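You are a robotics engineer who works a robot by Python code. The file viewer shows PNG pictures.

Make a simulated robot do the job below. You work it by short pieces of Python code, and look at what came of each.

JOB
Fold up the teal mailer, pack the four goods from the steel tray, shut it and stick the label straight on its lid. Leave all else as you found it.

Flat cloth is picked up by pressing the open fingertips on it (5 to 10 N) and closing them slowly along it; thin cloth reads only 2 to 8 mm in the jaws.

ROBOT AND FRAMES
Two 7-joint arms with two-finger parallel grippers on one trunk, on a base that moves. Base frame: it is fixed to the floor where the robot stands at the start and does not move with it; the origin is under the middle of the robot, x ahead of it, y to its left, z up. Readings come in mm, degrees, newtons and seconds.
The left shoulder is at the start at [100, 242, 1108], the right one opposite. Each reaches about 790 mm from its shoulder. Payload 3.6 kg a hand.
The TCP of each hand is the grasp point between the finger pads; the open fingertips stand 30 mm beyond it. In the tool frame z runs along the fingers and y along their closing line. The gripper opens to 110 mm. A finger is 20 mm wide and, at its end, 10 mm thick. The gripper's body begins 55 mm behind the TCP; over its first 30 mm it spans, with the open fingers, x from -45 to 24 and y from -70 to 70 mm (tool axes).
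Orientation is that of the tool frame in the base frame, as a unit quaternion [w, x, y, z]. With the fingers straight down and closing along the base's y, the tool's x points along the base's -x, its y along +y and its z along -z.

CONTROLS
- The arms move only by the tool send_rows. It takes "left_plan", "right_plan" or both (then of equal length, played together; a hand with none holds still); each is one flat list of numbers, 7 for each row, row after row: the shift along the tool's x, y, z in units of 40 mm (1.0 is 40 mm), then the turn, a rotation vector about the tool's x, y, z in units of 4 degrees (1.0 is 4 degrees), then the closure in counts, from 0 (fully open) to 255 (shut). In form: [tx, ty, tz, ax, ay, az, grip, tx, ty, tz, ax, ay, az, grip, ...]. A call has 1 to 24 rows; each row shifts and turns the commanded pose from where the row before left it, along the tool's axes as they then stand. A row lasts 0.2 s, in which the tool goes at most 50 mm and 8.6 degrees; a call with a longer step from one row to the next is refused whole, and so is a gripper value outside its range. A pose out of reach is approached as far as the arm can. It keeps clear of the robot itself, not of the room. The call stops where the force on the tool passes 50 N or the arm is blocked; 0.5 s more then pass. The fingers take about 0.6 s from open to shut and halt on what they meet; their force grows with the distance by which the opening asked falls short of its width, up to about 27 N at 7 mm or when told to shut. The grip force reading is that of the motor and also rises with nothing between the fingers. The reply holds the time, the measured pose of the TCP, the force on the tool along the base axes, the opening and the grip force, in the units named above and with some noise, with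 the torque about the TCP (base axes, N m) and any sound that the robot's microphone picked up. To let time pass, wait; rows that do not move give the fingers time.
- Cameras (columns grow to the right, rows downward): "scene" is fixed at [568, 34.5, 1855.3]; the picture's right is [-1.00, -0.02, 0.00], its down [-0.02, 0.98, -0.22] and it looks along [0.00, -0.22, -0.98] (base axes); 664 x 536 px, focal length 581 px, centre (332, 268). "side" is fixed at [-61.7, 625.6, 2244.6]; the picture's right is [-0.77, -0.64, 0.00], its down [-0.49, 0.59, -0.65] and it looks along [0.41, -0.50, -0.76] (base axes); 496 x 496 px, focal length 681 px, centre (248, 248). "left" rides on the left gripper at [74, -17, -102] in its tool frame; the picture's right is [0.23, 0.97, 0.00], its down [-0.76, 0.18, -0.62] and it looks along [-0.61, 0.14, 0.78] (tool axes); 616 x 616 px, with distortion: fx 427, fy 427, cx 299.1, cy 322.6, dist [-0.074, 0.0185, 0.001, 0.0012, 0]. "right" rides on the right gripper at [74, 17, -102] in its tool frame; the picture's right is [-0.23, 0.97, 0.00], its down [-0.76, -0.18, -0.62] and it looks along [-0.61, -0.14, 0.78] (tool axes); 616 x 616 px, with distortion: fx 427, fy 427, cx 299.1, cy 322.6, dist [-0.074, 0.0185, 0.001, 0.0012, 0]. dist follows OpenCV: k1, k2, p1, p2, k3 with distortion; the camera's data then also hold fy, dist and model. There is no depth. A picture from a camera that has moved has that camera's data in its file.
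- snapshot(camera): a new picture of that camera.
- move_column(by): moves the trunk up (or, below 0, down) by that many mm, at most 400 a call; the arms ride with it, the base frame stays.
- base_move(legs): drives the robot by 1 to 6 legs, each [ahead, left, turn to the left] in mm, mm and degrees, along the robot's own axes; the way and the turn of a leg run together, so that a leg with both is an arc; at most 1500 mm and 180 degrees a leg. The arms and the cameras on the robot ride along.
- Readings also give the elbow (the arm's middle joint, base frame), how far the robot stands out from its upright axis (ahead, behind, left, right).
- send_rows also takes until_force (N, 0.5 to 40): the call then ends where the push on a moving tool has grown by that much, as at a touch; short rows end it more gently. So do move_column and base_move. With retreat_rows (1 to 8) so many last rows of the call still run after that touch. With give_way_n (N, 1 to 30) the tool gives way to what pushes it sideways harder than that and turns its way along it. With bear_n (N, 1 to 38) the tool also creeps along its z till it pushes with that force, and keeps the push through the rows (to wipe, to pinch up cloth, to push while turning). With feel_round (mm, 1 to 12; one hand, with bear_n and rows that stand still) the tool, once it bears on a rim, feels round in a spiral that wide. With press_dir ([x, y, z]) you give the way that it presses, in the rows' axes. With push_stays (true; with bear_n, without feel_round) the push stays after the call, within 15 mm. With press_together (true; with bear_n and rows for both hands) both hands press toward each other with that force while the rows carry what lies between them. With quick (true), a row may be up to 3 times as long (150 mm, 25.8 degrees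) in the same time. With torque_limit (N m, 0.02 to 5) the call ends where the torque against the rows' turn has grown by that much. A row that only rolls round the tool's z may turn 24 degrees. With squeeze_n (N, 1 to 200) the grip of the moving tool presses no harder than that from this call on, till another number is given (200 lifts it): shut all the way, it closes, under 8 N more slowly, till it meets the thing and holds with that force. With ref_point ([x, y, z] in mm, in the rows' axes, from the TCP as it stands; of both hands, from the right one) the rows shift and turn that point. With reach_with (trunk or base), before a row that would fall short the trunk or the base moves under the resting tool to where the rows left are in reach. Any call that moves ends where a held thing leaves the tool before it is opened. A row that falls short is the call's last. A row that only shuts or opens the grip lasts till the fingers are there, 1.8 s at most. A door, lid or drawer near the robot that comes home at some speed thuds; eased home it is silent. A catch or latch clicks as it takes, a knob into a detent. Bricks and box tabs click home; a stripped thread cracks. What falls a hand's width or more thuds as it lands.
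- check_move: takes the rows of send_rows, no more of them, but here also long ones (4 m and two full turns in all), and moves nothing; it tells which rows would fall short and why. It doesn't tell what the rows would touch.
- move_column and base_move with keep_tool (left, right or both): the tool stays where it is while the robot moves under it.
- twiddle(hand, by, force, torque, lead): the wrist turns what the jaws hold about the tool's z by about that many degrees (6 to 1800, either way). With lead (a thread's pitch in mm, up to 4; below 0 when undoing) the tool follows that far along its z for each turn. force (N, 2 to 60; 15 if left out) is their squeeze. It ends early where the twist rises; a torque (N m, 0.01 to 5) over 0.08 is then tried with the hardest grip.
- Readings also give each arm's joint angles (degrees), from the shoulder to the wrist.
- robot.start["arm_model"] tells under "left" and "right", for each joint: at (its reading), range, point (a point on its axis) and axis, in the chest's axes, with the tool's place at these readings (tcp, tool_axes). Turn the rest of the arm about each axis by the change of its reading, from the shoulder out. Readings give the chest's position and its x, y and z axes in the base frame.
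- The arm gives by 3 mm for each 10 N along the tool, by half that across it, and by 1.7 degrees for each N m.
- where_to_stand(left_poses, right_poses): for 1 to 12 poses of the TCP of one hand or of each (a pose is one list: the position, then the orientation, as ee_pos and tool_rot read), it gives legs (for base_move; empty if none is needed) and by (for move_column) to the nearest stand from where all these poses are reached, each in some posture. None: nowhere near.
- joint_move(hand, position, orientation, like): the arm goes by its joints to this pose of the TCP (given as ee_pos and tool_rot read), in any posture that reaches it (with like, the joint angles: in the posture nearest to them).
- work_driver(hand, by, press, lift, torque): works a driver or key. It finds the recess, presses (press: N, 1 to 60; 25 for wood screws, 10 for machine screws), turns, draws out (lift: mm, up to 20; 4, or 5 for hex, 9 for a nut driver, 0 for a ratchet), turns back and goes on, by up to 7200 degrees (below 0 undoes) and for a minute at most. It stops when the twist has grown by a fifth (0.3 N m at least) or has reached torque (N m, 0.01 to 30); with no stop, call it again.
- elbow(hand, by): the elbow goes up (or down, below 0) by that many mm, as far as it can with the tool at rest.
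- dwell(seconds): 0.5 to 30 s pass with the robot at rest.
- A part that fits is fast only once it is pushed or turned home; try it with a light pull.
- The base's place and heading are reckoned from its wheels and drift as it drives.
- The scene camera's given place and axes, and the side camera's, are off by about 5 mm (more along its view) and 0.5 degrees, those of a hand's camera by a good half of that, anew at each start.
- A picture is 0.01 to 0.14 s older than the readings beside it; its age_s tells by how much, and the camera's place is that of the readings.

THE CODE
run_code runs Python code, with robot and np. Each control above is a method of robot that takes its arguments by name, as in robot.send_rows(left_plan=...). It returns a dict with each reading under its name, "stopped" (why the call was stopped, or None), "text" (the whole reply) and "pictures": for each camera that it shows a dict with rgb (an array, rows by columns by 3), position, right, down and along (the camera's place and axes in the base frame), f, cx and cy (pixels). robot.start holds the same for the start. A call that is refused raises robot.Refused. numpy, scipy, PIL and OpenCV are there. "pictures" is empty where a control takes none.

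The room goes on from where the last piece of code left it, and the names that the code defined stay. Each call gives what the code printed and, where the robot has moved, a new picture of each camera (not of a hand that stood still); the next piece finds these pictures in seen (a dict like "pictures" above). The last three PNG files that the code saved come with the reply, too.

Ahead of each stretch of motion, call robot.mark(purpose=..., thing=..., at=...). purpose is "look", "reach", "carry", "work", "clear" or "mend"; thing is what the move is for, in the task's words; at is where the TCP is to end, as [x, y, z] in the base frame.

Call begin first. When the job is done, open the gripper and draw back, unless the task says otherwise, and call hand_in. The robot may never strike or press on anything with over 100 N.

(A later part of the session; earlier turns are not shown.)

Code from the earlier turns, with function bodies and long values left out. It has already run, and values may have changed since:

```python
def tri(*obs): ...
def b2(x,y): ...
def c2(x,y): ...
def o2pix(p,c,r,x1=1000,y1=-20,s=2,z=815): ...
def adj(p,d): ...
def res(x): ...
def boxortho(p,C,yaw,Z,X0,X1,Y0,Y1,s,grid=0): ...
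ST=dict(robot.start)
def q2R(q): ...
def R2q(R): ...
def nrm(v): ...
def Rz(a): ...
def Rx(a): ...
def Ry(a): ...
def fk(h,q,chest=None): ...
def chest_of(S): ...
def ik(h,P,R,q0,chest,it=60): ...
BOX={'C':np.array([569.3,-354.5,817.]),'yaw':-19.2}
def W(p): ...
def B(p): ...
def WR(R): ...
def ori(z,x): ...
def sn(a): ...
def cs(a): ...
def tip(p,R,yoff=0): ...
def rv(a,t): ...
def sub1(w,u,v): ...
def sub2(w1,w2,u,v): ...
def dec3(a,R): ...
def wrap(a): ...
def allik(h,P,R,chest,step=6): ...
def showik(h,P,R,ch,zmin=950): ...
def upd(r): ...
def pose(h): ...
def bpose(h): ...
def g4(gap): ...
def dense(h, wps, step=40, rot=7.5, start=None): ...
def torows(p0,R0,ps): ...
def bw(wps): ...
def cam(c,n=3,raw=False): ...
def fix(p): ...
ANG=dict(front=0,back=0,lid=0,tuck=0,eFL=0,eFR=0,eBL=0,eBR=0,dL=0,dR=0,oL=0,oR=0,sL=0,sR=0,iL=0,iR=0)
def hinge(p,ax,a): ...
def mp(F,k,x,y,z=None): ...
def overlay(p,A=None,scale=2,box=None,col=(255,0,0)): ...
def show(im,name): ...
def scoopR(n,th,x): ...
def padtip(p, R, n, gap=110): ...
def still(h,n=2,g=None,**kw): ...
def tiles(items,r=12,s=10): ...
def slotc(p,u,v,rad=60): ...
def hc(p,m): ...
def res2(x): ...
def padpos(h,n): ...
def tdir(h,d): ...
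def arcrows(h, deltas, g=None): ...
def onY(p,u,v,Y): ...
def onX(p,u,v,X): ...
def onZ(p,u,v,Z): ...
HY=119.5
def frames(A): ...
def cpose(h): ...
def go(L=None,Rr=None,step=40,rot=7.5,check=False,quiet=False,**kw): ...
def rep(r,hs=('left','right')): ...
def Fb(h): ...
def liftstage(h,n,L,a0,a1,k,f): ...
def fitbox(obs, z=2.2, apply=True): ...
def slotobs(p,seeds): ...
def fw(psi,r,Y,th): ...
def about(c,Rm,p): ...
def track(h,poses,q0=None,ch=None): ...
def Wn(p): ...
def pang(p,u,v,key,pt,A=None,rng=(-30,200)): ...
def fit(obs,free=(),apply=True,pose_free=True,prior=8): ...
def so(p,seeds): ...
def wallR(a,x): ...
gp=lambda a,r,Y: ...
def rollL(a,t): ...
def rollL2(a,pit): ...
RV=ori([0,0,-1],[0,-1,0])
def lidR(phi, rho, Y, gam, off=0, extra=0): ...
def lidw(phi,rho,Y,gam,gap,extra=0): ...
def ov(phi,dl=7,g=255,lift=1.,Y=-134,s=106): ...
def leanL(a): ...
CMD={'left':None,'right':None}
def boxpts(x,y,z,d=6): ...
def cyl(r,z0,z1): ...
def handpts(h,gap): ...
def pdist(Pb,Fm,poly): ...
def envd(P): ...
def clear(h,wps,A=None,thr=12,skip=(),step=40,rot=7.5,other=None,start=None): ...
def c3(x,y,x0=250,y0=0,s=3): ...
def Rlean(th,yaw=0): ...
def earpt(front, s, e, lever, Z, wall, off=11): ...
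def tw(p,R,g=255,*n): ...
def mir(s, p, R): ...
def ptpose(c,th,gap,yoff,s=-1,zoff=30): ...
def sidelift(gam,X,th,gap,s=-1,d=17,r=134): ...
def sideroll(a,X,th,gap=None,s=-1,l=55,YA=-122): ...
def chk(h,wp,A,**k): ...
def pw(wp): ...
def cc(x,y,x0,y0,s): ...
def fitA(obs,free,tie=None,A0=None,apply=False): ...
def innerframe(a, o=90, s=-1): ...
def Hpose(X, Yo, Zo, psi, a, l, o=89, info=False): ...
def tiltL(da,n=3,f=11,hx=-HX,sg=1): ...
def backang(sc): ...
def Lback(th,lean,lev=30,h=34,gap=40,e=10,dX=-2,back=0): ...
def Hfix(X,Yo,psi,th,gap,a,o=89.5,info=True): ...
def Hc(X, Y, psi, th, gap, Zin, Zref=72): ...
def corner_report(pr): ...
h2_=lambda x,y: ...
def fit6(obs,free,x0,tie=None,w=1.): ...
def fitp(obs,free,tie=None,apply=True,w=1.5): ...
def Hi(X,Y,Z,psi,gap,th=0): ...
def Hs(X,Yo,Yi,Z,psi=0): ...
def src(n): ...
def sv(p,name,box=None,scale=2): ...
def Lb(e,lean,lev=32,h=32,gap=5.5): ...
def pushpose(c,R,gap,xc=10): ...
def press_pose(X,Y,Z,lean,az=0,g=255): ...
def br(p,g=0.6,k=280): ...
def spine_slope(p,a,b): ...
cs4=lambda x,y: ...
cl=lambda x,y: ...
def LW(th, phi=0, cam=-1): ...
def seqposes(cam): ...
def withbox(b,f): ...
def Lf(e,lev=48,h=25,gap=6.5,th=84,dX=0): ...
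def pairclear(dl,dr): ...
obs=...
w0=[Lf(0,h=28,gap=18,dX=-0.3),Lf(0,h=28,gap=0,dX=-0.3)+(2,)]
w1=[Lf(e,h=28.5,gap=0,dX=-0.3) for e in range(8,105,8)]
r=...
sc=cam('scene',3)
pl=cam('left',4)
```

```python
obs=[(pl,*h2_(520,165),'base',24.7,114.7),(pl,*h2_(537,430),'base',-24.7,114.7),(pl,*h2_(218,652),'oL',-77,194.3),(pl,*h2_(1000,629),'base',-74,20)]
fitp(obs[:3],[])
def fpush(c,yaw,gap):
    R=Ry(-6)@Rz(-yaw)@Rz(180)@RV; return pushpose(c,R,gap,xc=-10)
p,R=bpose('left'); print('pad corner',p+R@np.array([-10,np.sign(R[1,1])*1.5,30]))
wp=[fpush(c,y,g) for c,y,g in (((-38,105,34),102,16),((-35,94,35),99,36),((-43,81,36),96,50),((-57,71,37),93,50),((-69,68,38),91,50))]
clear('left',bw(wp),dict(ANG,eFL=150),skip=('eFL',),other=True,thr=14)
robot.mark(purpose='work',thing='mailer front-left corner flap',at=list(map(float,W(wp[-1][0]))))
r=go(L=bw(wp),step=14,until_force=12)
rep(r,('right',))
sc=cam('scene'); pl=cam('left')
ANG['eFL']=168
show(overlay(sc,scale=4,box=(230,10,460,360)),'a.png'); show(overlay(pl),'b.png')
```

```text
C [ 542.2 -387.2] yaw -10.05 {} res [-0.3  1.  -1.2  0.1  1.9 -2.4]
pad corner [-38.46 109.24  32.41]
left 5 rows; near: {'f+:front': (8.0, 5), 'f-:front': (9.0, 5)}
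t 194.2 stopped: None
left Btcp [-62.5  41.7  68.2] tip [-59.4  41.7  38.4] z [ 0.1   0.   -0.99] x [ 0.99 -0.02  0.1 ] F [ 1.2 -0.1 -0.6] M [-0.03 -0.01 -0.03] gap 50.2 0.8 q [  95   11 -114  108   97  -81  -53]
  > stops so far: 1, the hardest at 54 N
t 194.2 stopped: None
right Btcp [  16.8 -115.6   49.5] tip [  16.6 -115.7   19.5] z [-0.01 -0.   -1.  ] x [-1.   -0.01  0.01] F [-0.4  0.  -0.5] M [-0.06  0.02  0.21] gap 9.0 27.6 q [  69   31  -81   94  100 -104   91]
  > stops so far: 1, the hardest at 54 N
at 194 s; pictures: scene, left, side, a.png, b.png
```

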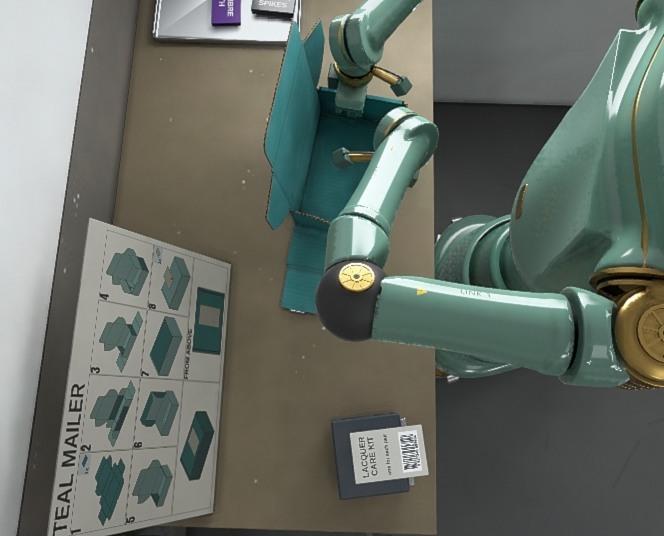

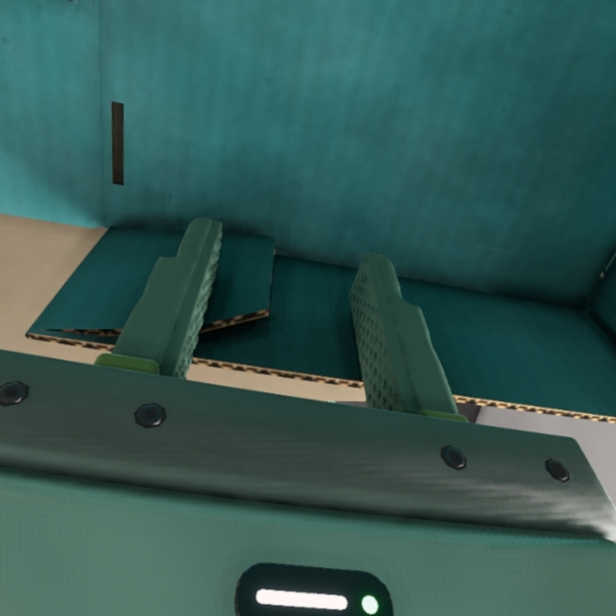

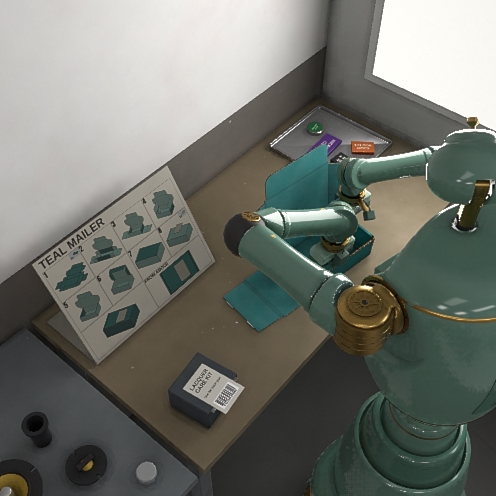

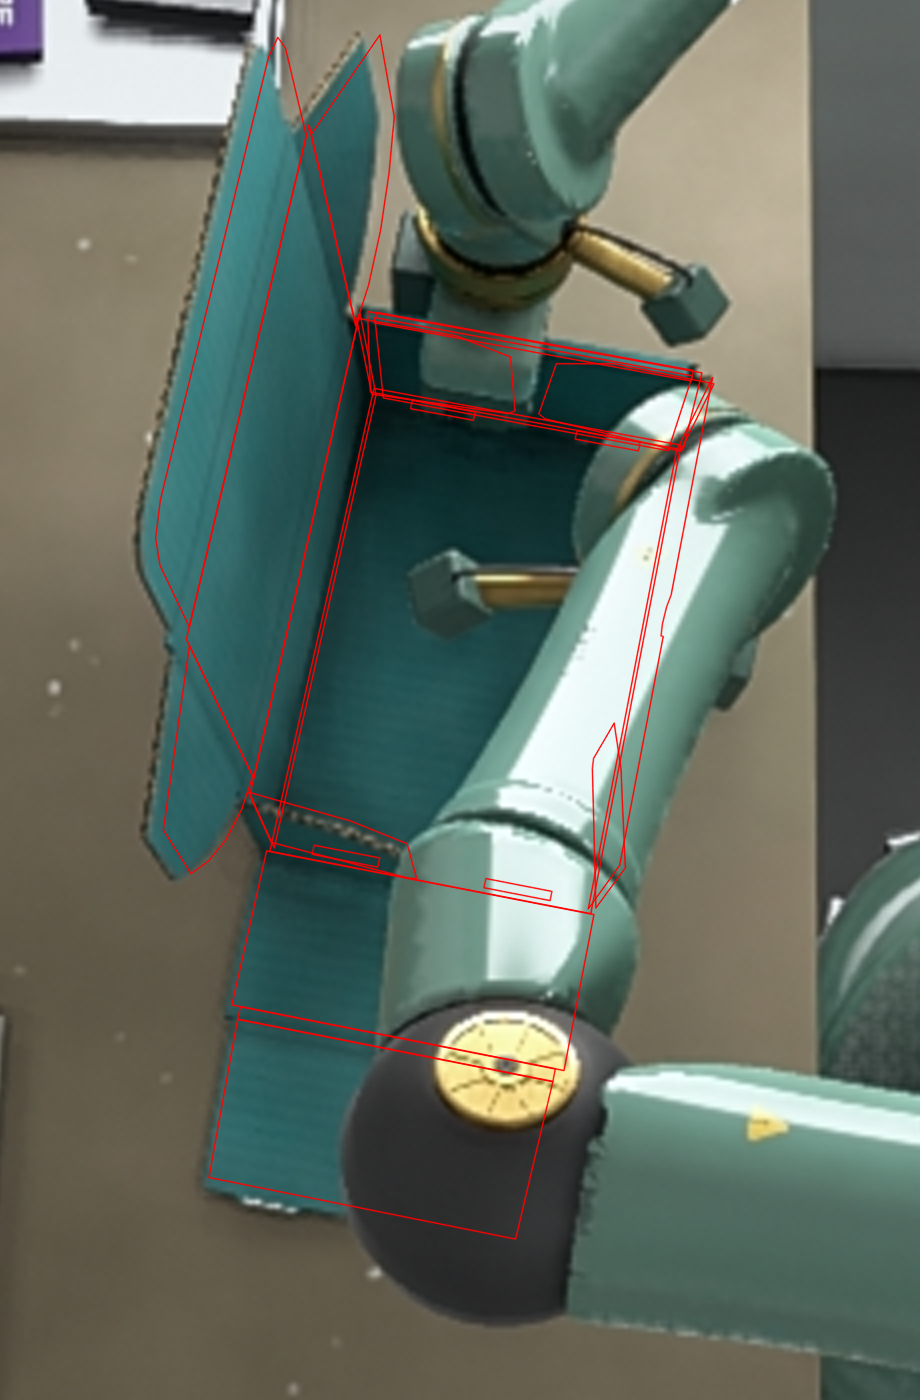

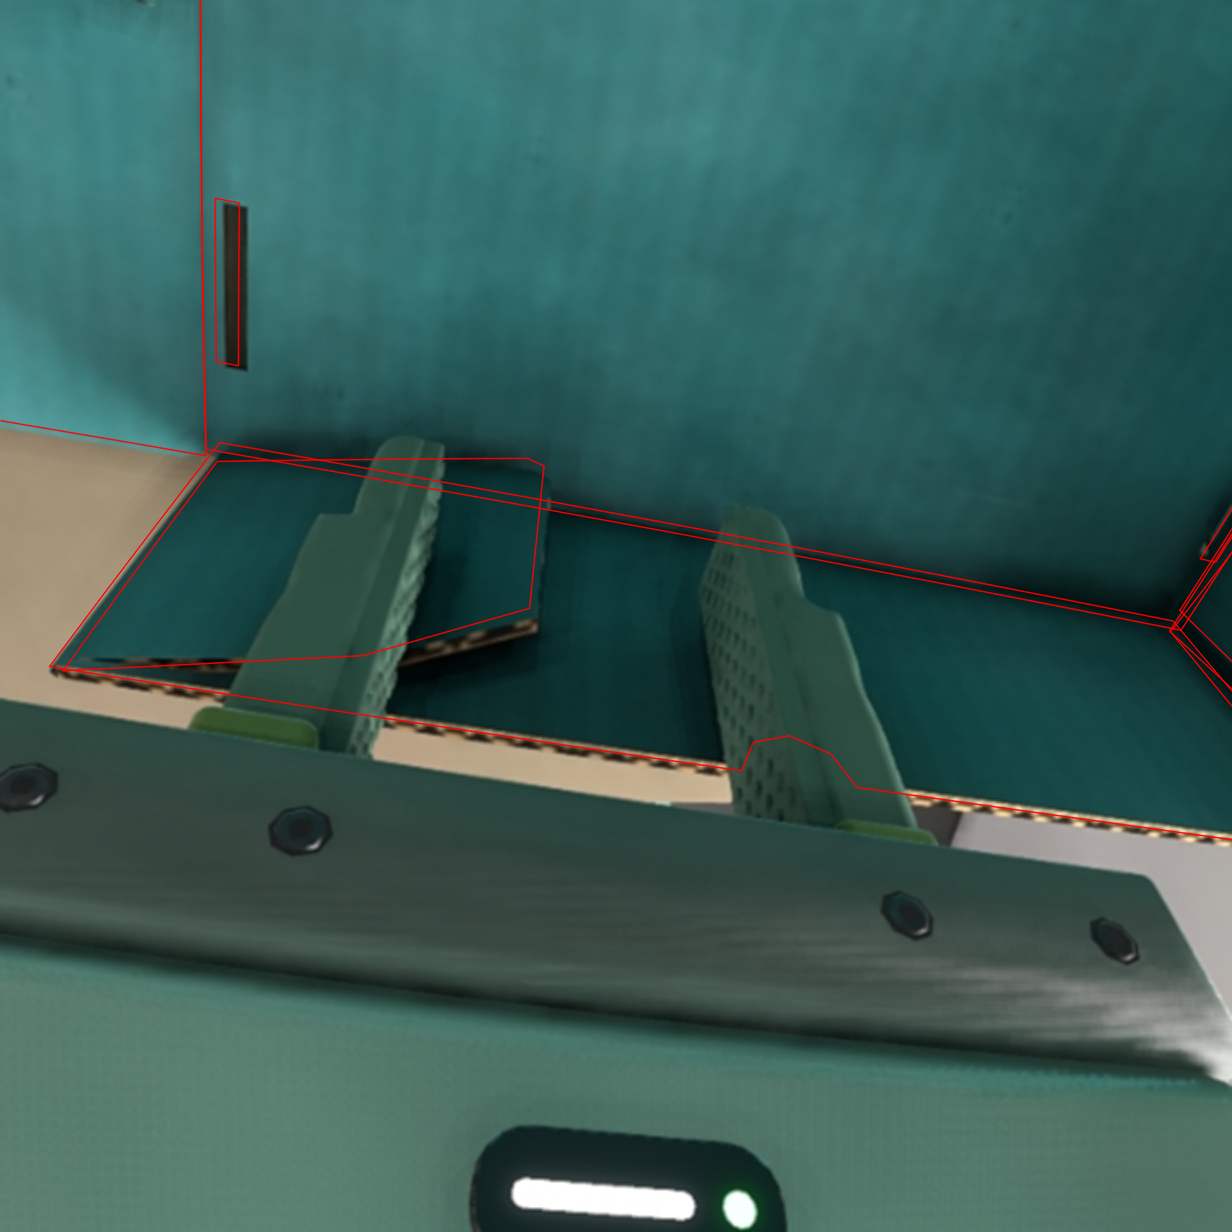

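```python
obs=[(pl,*h2_(236,206),'base',-24.7,114.7),(pl,*h2_(236,368),'base',-55.6,114.7),(pl,*h2_(1175,628),'base',-74,-112),(sc,*cc(203,1190,230,10,4),'iL',70,274),(sc,*cc(697,368,230,10,4),'oR',-77,-194.3,-1)]
fitp(obs,[]); ANG.update(eFL=85,back=84.3)
PIV=np.array([0,-121,-1.])
def tilt(tau,p,R=None):
    q=about(PIV,Rx(tau),p); return q if R is None else (q,Rx(tau)@R)
def inpose(c,th,phi,gap,yoff,zoff=30):
    # yoff: how far the touching edge lies from the middle, on the -Y (inner, upper) finger
    R=LW(th,phi,1); s=-np.sign(R[1,1])
    return np.array(c,float)-R@np.array([-10,s*yoff,zoff]),R,g4(gap)
def Llift(gam,X,th,phi,tau=0,d=17,r=136,off=0):
    u=np.array([0,cs(gam),sn(gam)]); n=np.array([0,-sn(gam),cs(gam)]); H=tilt(tau,[X,HY,.5])
    if gam+th<88:
        p,R,g=inpose(H+u*154.5-1.5*n,th,phi,0,10+off,30-d); return p,R,g
    return inpose(H+u*r-1.5*n,th,phi,0,10)
def Lroll(a,X,th,phi,l,YA=None,gap=None):
    s=min(a,78); root=np.array([X,HY-6.6*sn(s),75.3+6.6*cs(s)])
    c=root+l*np.array([0,-sn(a),cs(a)])+1.5*np.array([0,cs(a),sn(a)])
    back=a+th<90
    if gap is None: gap=(YA-c[1])/cs(th)-(10 if back else 0)
    return inpose(c,th,phi,gap,gap/2+(10 if back else 0))
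def clearT(h,wps,A,tau,start,**k):
    f=lambda p,R:(W(tilt(-tau,B(p))),WR(Rx(-tau)@Rz(-BOX['yaw'])@R))
    clear(h,[f(w[0],w[1])+tuple(w[2:]) for w in wps],A,start=f(*start[:2]),**k)
TAU=9
pre=Llift(TAU-1,22,45,16,TAU,d=-12,off=12); under=Llift(TAU-1,22,45,16,TAU,d=19,off=5)
pb,Rb=bpose('left')
LA=bw([(pb+[8,2,58],Rb,g4(40)),(np.array([-25,150,185.]),LW(14,9,1),g4(10)),(np.array([10,270,170.]),LW(34,14,1),255),pre,under])
prb,Rrb=B(cpose('right')[0]),Rz(-BOX['yaw'])@cpose('right')[1]
RA=bw([(prb,Rrb,255,4),tilt(TAU/2,prb,Rrb)+(255,4),tilt(TAU,prb,Rrb)+(255,4)])
clear('left',LA,ANG,thr=25,skip=('eFL',)); clearT('left',LA[1:],ANG,TAU,LA[0],thr=25)
print(pre[0].round(0),under[0].round(0))
lift=[Llift(g,X,th,ph) for g,X,th,ph in ((28,22,45,18),(40,23,44,20),(52,24,42,22),(64,25,39,24),(76,26,36,26),(88,28,33,27))]
roll=[Lroll(8,28,32,27,60,gap=0),Lroll(25,28,28,27,60,gap=8),Lroll(45,28,24,27,57,YA=125),Lroll(65,28,20,27,54,YA=125),Lroll(85,28,16,27,51,YA=123.5),Lroll(105,28,12,27,49,YA=122),Lroll(125,28,8,27,49,YA=121.5),Lroll(145,28,4,27,50,YA=121.5),Lroll(165,28,0,27,52,YA=121.5)]
for w in lift+roll: print(w[0].round(0),round(110*(1-w[2]/255)),end=' '); chk('left',w,dict(ANG,oL=90,sL=78,iL=102,eFL=90,eBL=90),thr=20,skip=('oL','sL','iL','eFL','eBL','base'))
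track('left',[(str(i),B(w[0]),Rz(-BOX['yaw'])@w[1]) for i,w in enumerate(LA+bw(lift+roll))])
a=dense('left',LA+bw(lift+roll),150,26,start=cpose('left')); print(len(a),robot.check_move(left_plan=torows(*cpose('left'),a))['text'])
```

```text
C [ 541.8 -388.7] yaw -9.66 {} res [ 0.1 -0.1  0.2 -0.1 -2.7 -2.9  2.6 -3.6  1.2 -1.5]
left 14 rows; near: {'f+:front': (15.4, 1), 'f-:front': (16.7, 1), 'body:disp': (24.0, 13)}
left 12 rows; near: {'f-:eFL': (3.8, 1), 'body:disp': (0.0, 11), 'f+:table': (0.0, 11), 'f+:iL': (4.6, 12), 'f-:table': (0.0, 11), 'f-:iL': (17.2, 12), 'body:table': (0.0, 11), 'wrist:disp': (0.0, 11)}
[ 20. 316.  73.] [ 29. 290.  57.]
[ 27. 275.  76.] 0 left 1 rows; near: {}
[ 28. 257. 103.] 0 left 1 rows; near: {}
[ 22. 233. 124.] 0 left 1 rows; near: {}
[ 22. 208. 140.] 0 left 1 rows; near: {}
[ 22. 180. 152.] 0 left 1 rows; near: {}
[ 23. 151. 157.] 0 left 1 rows; near: {}
[ 23. 137. 163.] 0 left 1 rows; near: {}
[ 23. 120. 157.] 8 left 1 rows; near: {}
[ 23. 118. 137.] 44 left 1 rows; near: {}
[ 23. 110. 119.] 54 left 1 rows; near: {}
[ 23. 102. 104.] 64 left 1 rows; near: {}
[ 23. 100.  90.] 58 left 1 rows; near: {}
[ 23. 101.  77.] 50 left 1 rows; near: {}
[ 23. 104.  66.] 38 left 1 rows; near: {}
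[ 23. 110.  58.] 23 left 1 rows; near: {}
0 jump 9 m33 [ 103   13 -112  110  106  -83  -55] elbow [ 542.  -70. 1242.]
1 jump 31 m30 [ 105   44 -105  126  102  -76  -70] elbow [ 512.   97. 1244.]
2 jump 46 m30 [  91   74  -98  121  107  -51 -116] elbow [ 409.  219. 1203.]
3 jump 57 m20 [  33   71  -50  104  119  -46 -152] elbow [ 368.  223. 1115.]
4 jump 6 m24 [  35   65  -52  103  113  -45 -147] elbow [ 379.  208. 1094.]
5 jump 7 m32 [  37   67  -54  108  106  -42 -140] elbow [ 381.  210. 1102.]
6 jump 12 m30 [  41   67  -56  114   97  -42 -127] elbow [ 387.  210. 1110.]
7 jump 15 m30 [  40   65  -52  120   85  -48 -111] elbow [ 390.  204. 1102.]
8 jump 13 m30 [ 42  60 -50 124  77 -58 -98] elbow [ 402.  188. 1087.]
9 jump 10 m30 [ 44  54 -50 127  72 -69 -88] elbow [ 418.  163. 1069.]
10 jump 11 m30 [ 46  47 -51 127  70 -80 -80] elbow [ 435.  129. 1051.]
11 jump 3 m30 [ 48  44 -53 127  70 -84 -77] elbow [ 446.  115. 1050.]
12 jump 6 m30 [ 51  39 -57 125  69 -91 -73] elbow [ 459.   91. 1048.]
13 jump 3 m30 [ 52  38 -60 123  67 -93 -72] elbow [ 461.   82. 1044.]
14 jump 3 m30 [ 52  35 -63 121  65 -96 -71] elbow [ 464.   68. 1039.]
15 jump 3 m30 [  53   32  -66  118   64 -100  -69] elbow [ 468.   50. 1035.]
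16 jump 3 m30 [  53   30  -68  116   63 -103  -68] elbow [ 469.   39. 1031.]
17 jump 3 m30 [  53   28  -70  114   63 -107  -68] elbow [ 469.   30. 1027.]
18 jump 3 m32 [  53   26  -71  112   63 -110  -67] elbow [ 468.   23. 1024.]
19 jump 3 m33 [  53   25  -72  110   63 -114  -67] elbow [ 467.   17. 1021.]
20 every row is in reach
at 194 s; pictures: scene, side
```

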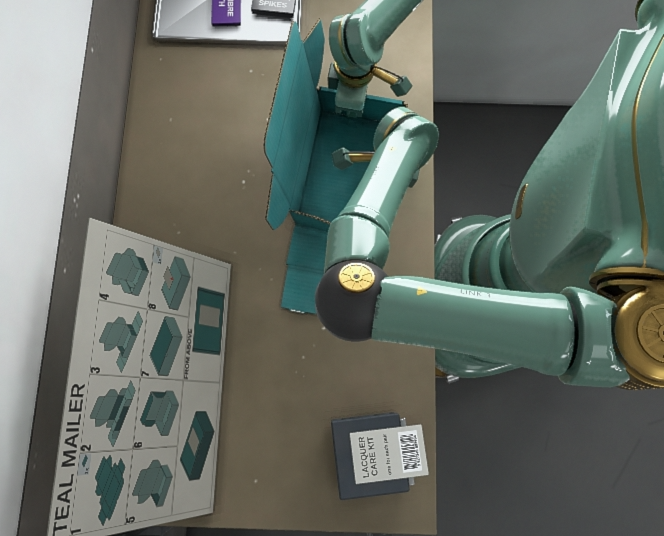

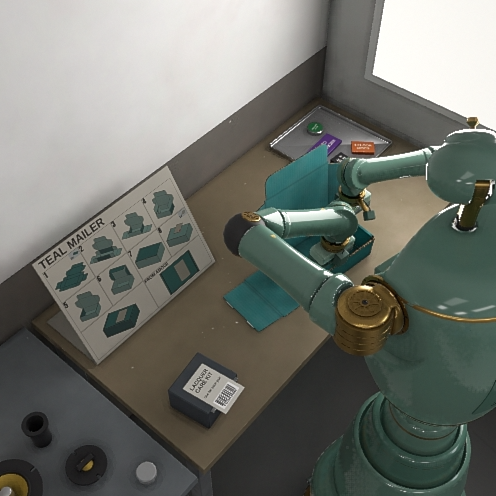

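```python
robot.mark(purpose='reach',thing='mailer left side wall',at=list(map(float,LA[3][0])))
r=go(L=LA[:4],Rr=RA)
sc=cam('scene',3); pl=cam('left',4)
def overlayT(p,tau,A=None,scale=2,box=None):
    q=dict(p); Rm=Rz(BOX['yaw'])@Rx(-tau)@Rz(-BOX['yaw'])
    q['position']=W(tilt(-tau,B(p['position'])))
    for k in('right','down','along'): q[k]=Rm@p[k]
    return overlay(q,A,scale,box)
show(overlayT(sc,TAU,scale=4,box=(230,0,460,360)),'a.png'); show(overlayT(pl,TAU),'b.png')
```

```text
t 197.3 stopped: None
left Btcp [ 20.6 315.6  75.5] tip [ 29.  295.3  55.2] z [ 0.28 -0.68 -0.68] x [0.96 0.2  0.2 ] F [ 0.2 -0.3 -0.1] M [0.01 0.01 0.01] gap 0.4 21.4 q [  70   74  -94  104  132  -33 -164]
right Btcp [  18.7 -121.5   49.8] tip [  18.5 -116.9   20.1] z [-0.    0.15 -0.99] x [-1.    0.    0.01] F [ 1.  -1.2 -1.1] M [-0.13  0.03  0.04] gap 9.0 27.3 q [ 64  36 -75  96  99 -97  82]
  > stops so far: 1, the hardest at 54 N
at 197 s; pictures: scene, right, left, side, a.png, b.png
```

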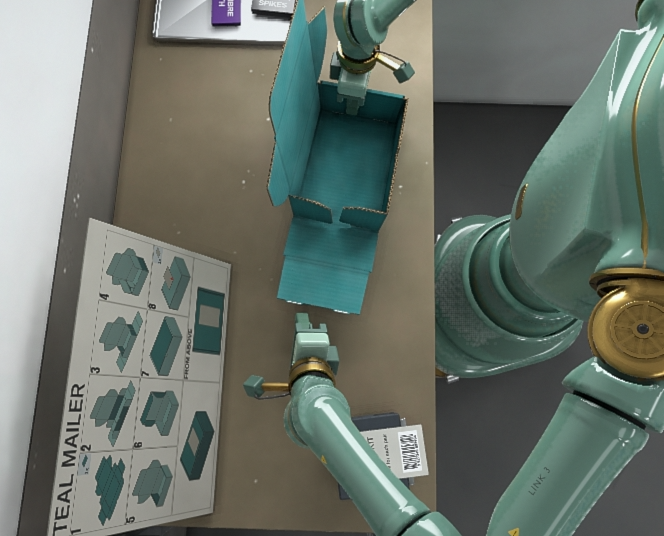

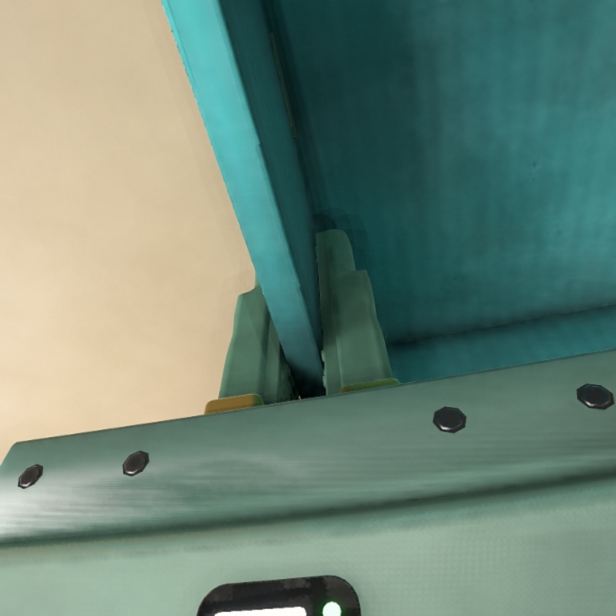

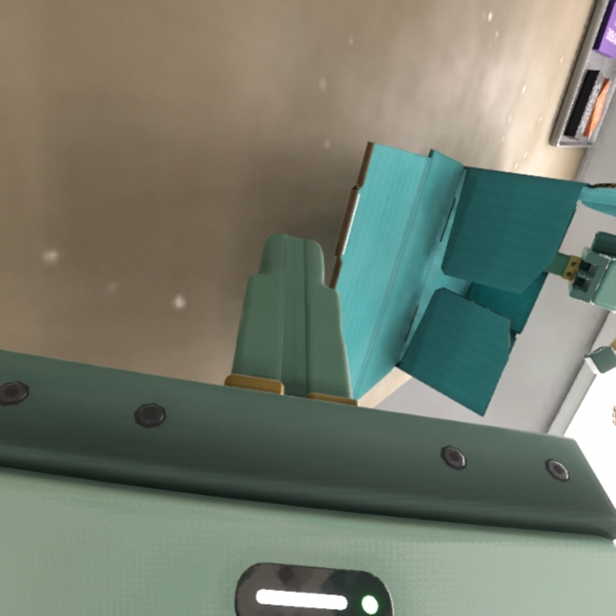

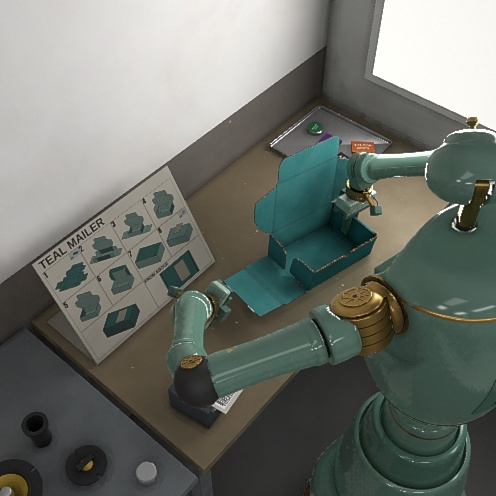

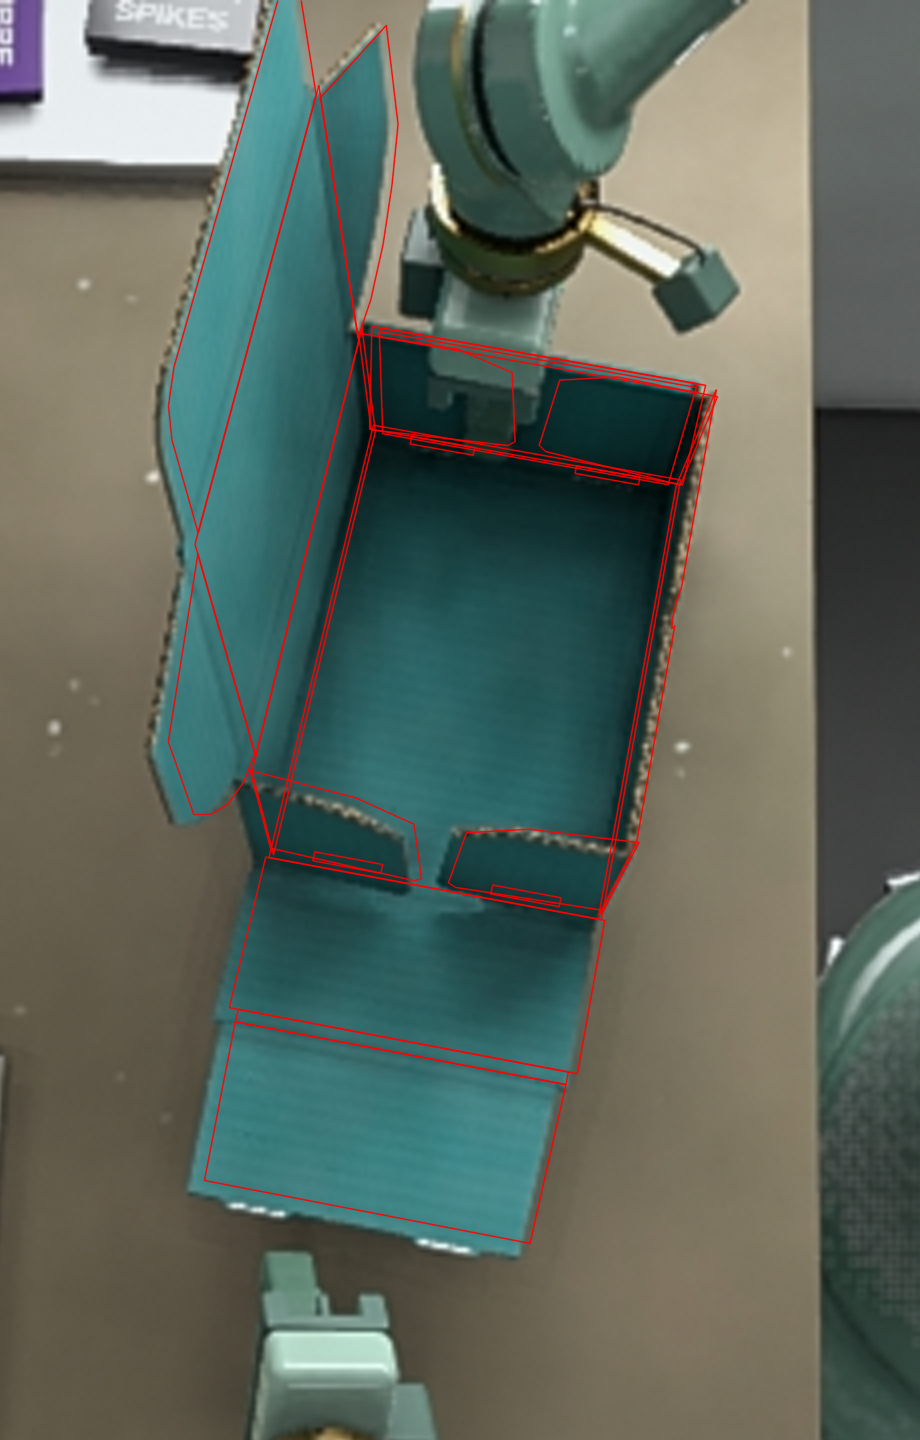

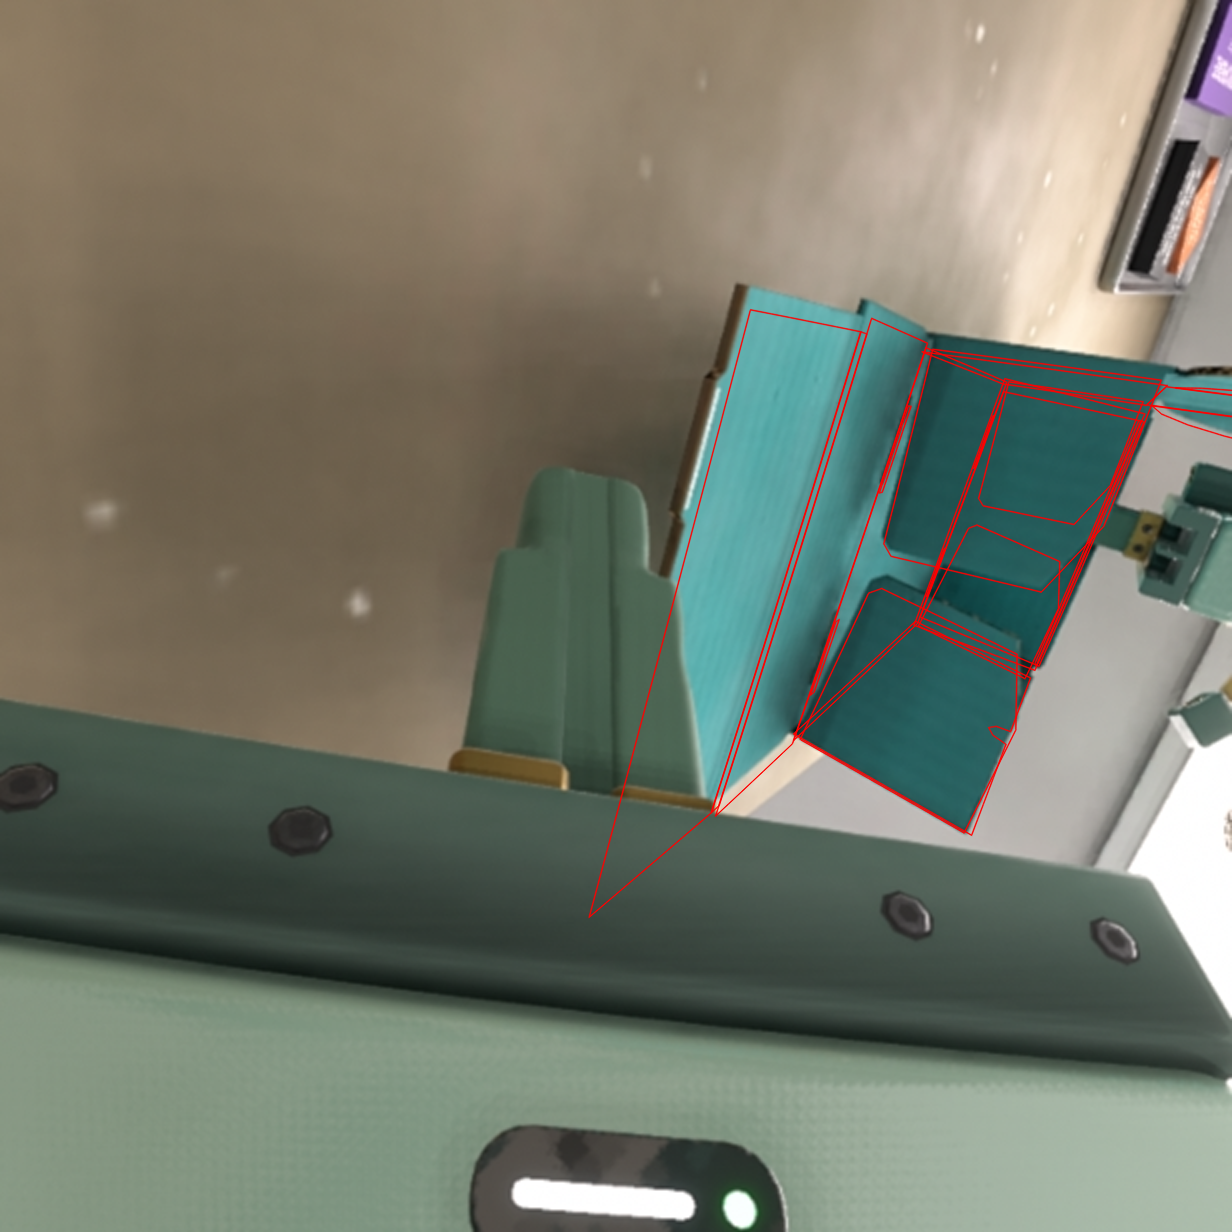

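```python
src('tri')
s4=lambda x,y: cc(x,y,230,0,4)
for nm,a,b,m in (('tip',(745,288),(190,1190),(70,274,2)),('outer',(864,300),(215,1019),(77,194.3,2)),('front top',(968,830),(634,852),(-83.3,117,74.5))):
    t=tri((pl,*h2_(*a)),(sc,*s4(*b))); t=t[0] if isinstance(t,tuple) else t
    print(nm,B(t).round(1),'model',tilt(TAU,m).round(1))
def tp(p,tau):
    q=dict(p); Rm=Rz(BOX['yaw'])@Rx(-tau)@Rz(-BOX['yaw']); q['position']=W(tilt(-tau,B(p['position'])))
    for k in('right','down','along'): q[k]=Rm@p[k]
    return q
a_,b_=tp(pl,8.7),tp(sc,8.7)
obs=[(a_,*h2_(745,288),'iL',70,274),(a_,*h2_(864,300),'oL',77,194.3),(a_,*h2_(797,733),'oL',-77,119.5),(a_,*h2_(968,830),'front',-150,117,0.5),(a_,*h2_(1165,372),'back',149.5,117,0.5),
 (b_,*s4(190,1190),'iL',70,274),(b_,*s4(519,1257),'iL',-70,274),(b_,*s4(215,1019),'oL',77,194.3),(b_,*s4(699,384),'oR',-77,-194.3,-1)]
fitp(obs,['front','back','oL'],apply=False)
```

```text
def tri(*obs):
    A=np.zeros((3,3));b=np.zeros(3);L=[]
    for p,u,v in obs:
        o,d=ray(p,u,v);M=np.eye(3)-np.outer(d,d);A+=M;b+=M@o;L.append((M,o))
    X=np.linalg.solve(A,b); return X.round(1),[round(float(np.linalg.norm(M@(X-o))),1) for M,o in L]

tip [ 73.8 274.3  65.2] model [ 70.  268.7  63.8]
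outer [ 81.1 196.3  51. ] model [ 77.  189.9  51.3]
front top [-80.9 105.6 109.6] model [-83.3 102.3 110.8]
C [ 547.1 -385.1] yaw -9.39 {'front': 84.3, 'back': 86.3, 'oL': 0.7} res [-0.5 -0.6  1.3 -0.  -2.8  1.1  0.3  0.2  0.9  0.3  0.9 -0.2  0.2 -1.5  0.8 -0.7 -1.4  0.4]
at 197 s; pictures: none, as the robot has not moved
```

```python
BOX.update(C=np.array([547.1,-385.1,821.3]),yaw=-9.4); ANG.update(front=84.3,back=85)
CMD['left']=None
under=Llift(TAU-.5,22,45,16,TAU-.3,d=19,off=4)
lift=[Llift(g,X,th,ph) for g,X,th,ph in ((28,22,45,18),(40,23,44,20),(52,24,42,22),(64,25,39,24),(76,26,36,26),(88,28,33,27))]
LB=bw([under+(2,),lift[0]+(5,)]+[w+(2,) for w in lift[1:]])
RB=[RA[2][:3]+(2,),RA[1][:3]+(2,),RA[0][:3]+(3,)]
robot.mark(purpose='work',thing='mailer left side wall',at=list(map(float,LB[-1][0])))
r=go(L=LB,Rr=RB)
ANG.update(oL=84,sL=3,iL=3)
sc=cam('scene',3); pl=cam('left',4)
show(overlay(sc,scale=4,box=(230,0,460,360)),'a.png'); show(overlay(pl),'b.png')
```

```text
t 201.2 stopped: None
left Btcp [ 22.5 148.  154.9] tip [ 36.1 133.5 132.4] z [ 0.45 -0.48 -0.75] x [0.89 0.24 0.38] F [-0.9  1.1 -0.3] M [-0.01  0.04 -0.03] gap 0.4 21.1 q [ 85  54 -98 126  61 -54 -67]
right Btcp [  12.6 -120.7   48.6] tip [  12.5 -120.6   18.6] z [-0.  0. -1.] x [-1.    0.01  0.  ] F [ 0.4 -1.  -0.3] M [-0.05  0.02 -0.09] gap 9.0 27.4 q [  68   31  -80   94   99 -105   91]
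  > stops so far: 1, the hardest at 54 N
at 201 s; pictures: scene, right, left, side, a.png, b.png
```

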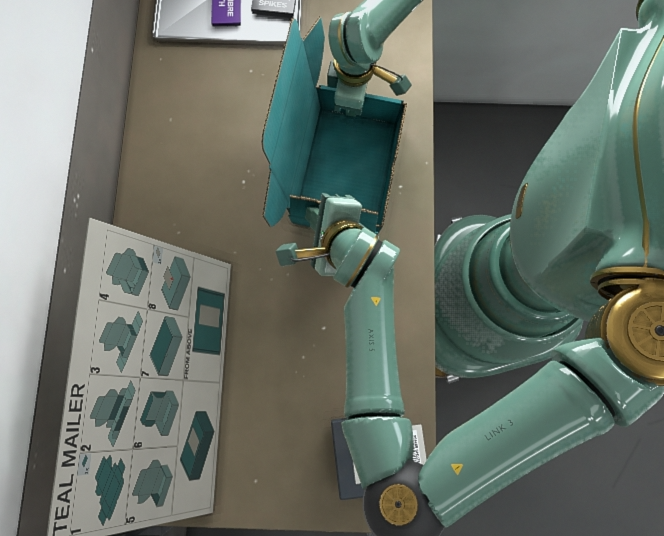

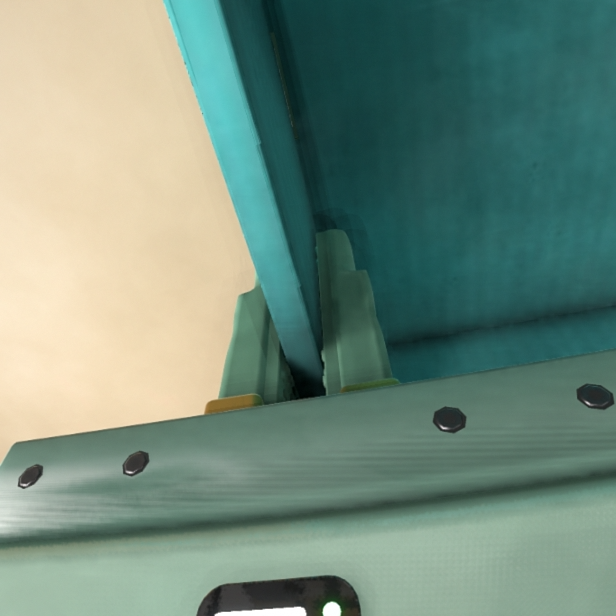

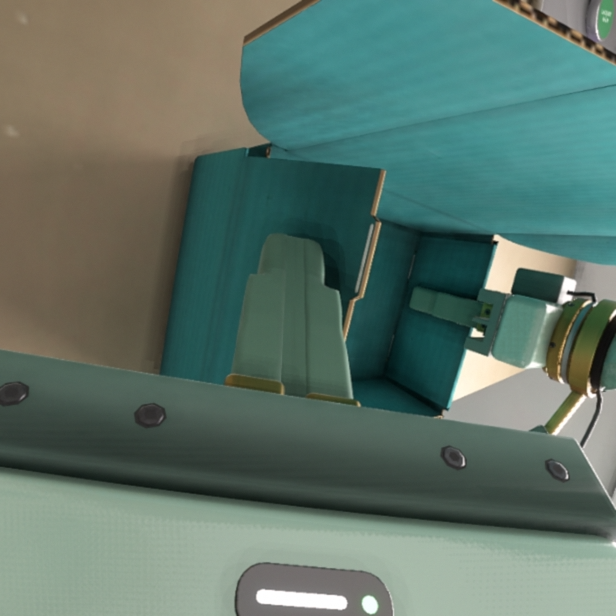

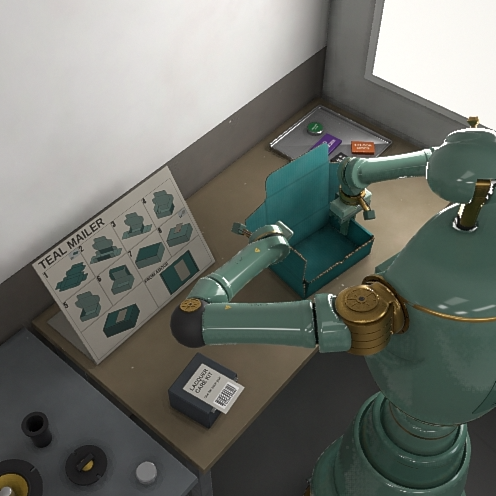

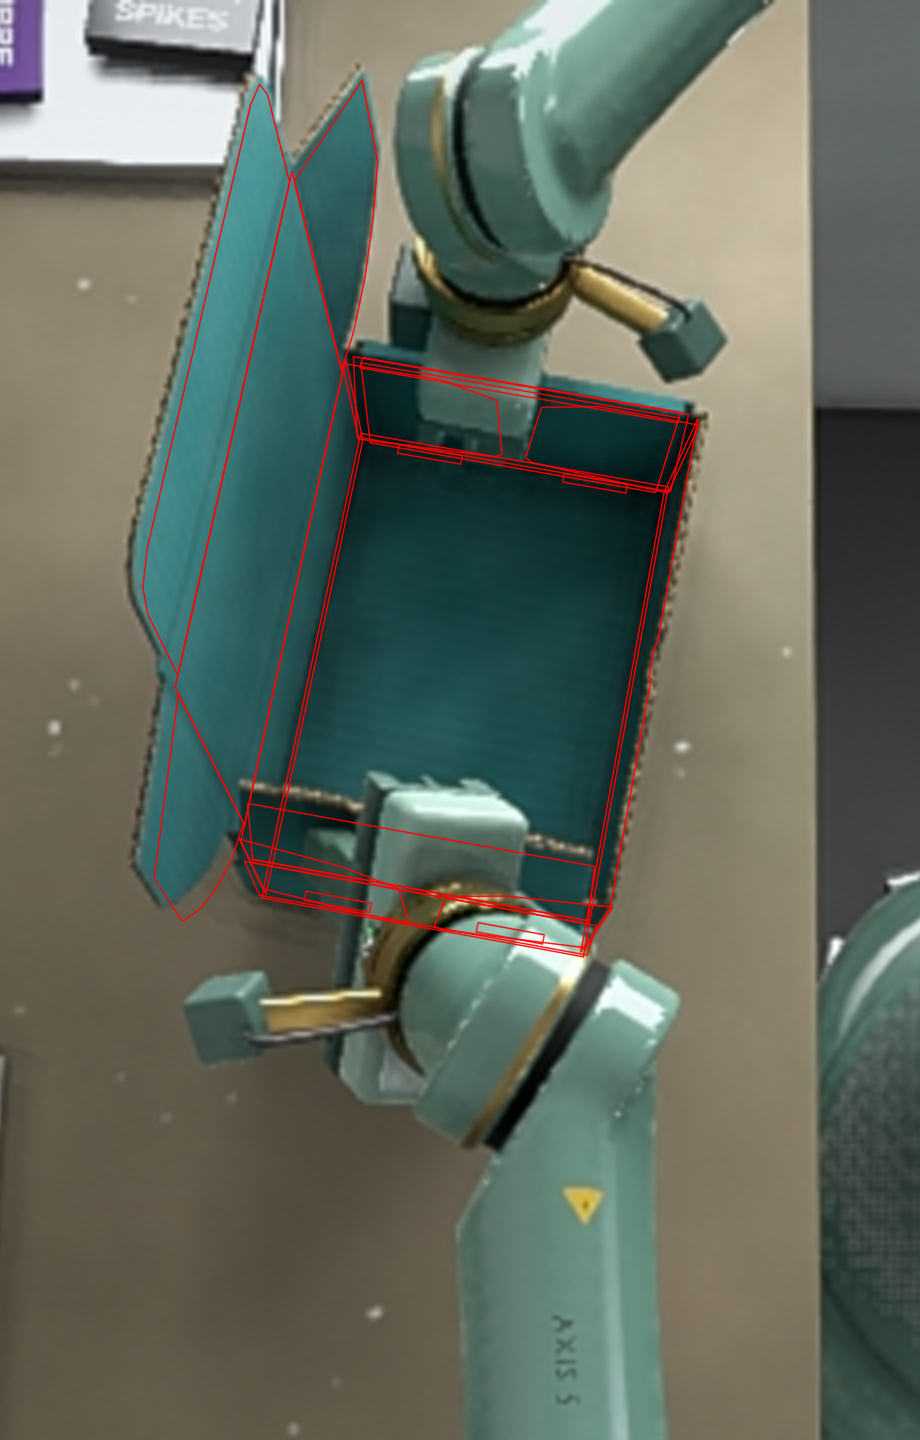

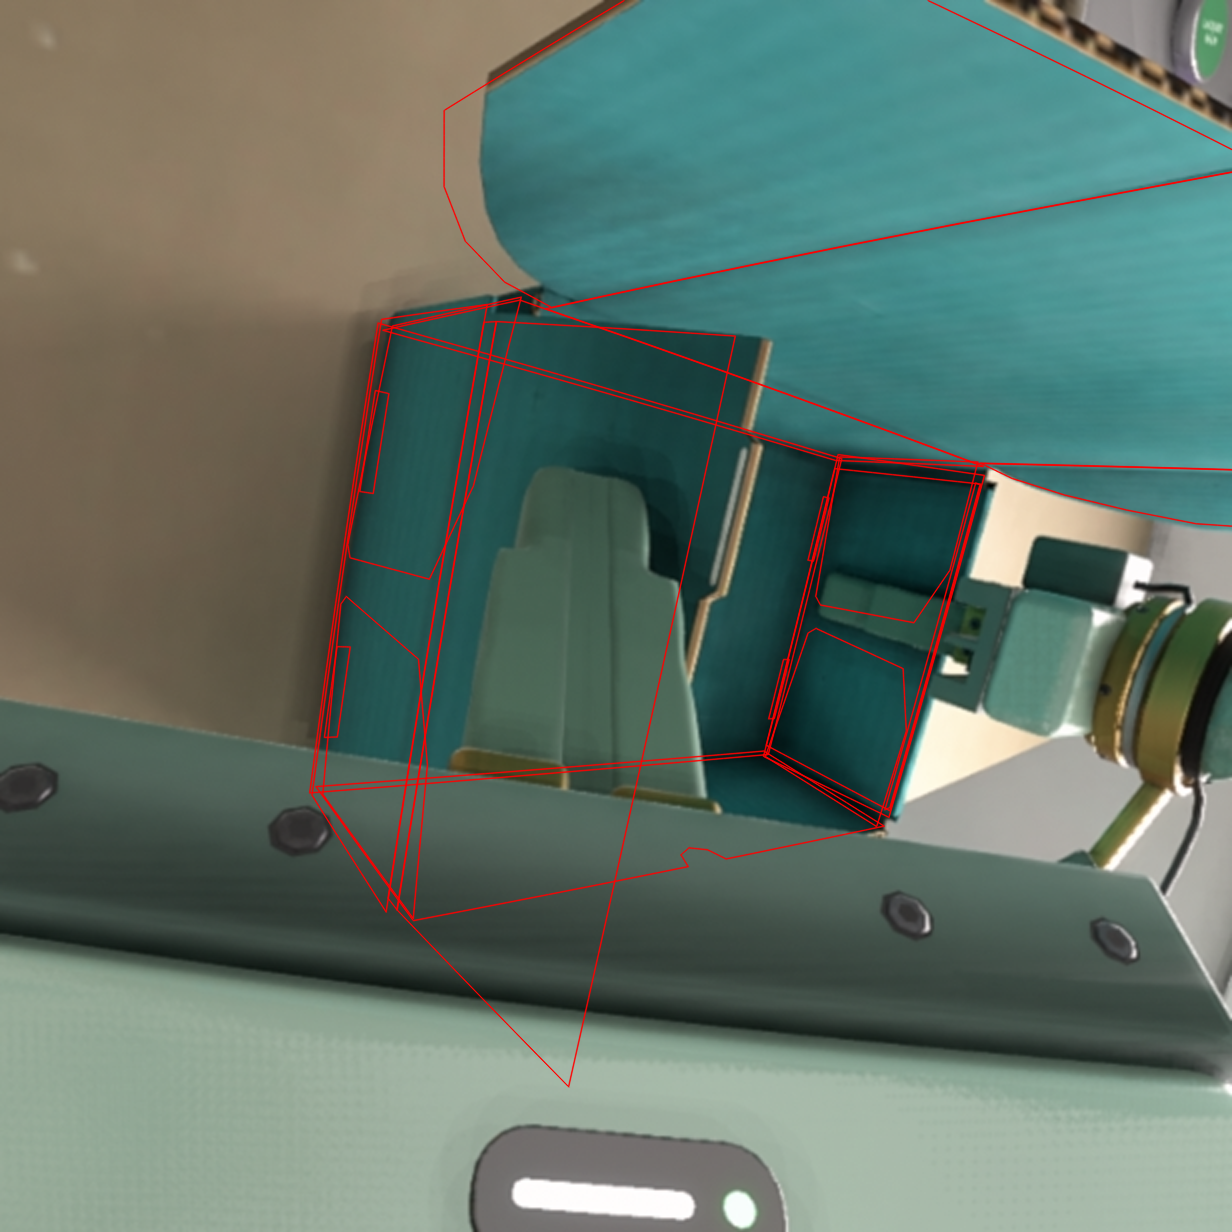

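```python
obs=[(pl,*h2_(392,318),'oL',77,119.5,-1),(pl,*h2_(492,296),'oL',77,194.3,-1),(pl,*h2_(763,339),'iL',70,274,-1),(pl,*h2_(541,287),'back',149.5,117,-1),(pl,*h2_(772,752),'base',-74,-112),
 (sc,*s4(692,403),'oR',-77,-194.3,-1),(sc,*s4(241,784),'iL',70,274,0.5),(sc,*s4(591,852),'iL',-70,274,0.5)]
fitp(obs,['oL','sL','back'],tie={'iL':'sL'})
show(overlay(pl),'b.png'); print(bpose('left')[0],B(cpose('left')[0]))
```

```text
C [ 546.9 -390.6] yaw -9.82 {'oL': 82.6, 'sL': 5.8, 'back': 85.0} res [-0.4 -0.6 -0.2  0.8 -0.3 -0.9  0.8  0.1 -2.2 -0.1 -0.2 -1.1  1.6 -0.1  0.5 -0.8]
[ 20.69 153.59 154.9 ] [ 21.42 156.8  157.14]
at 201 s; pictures: b.png
```

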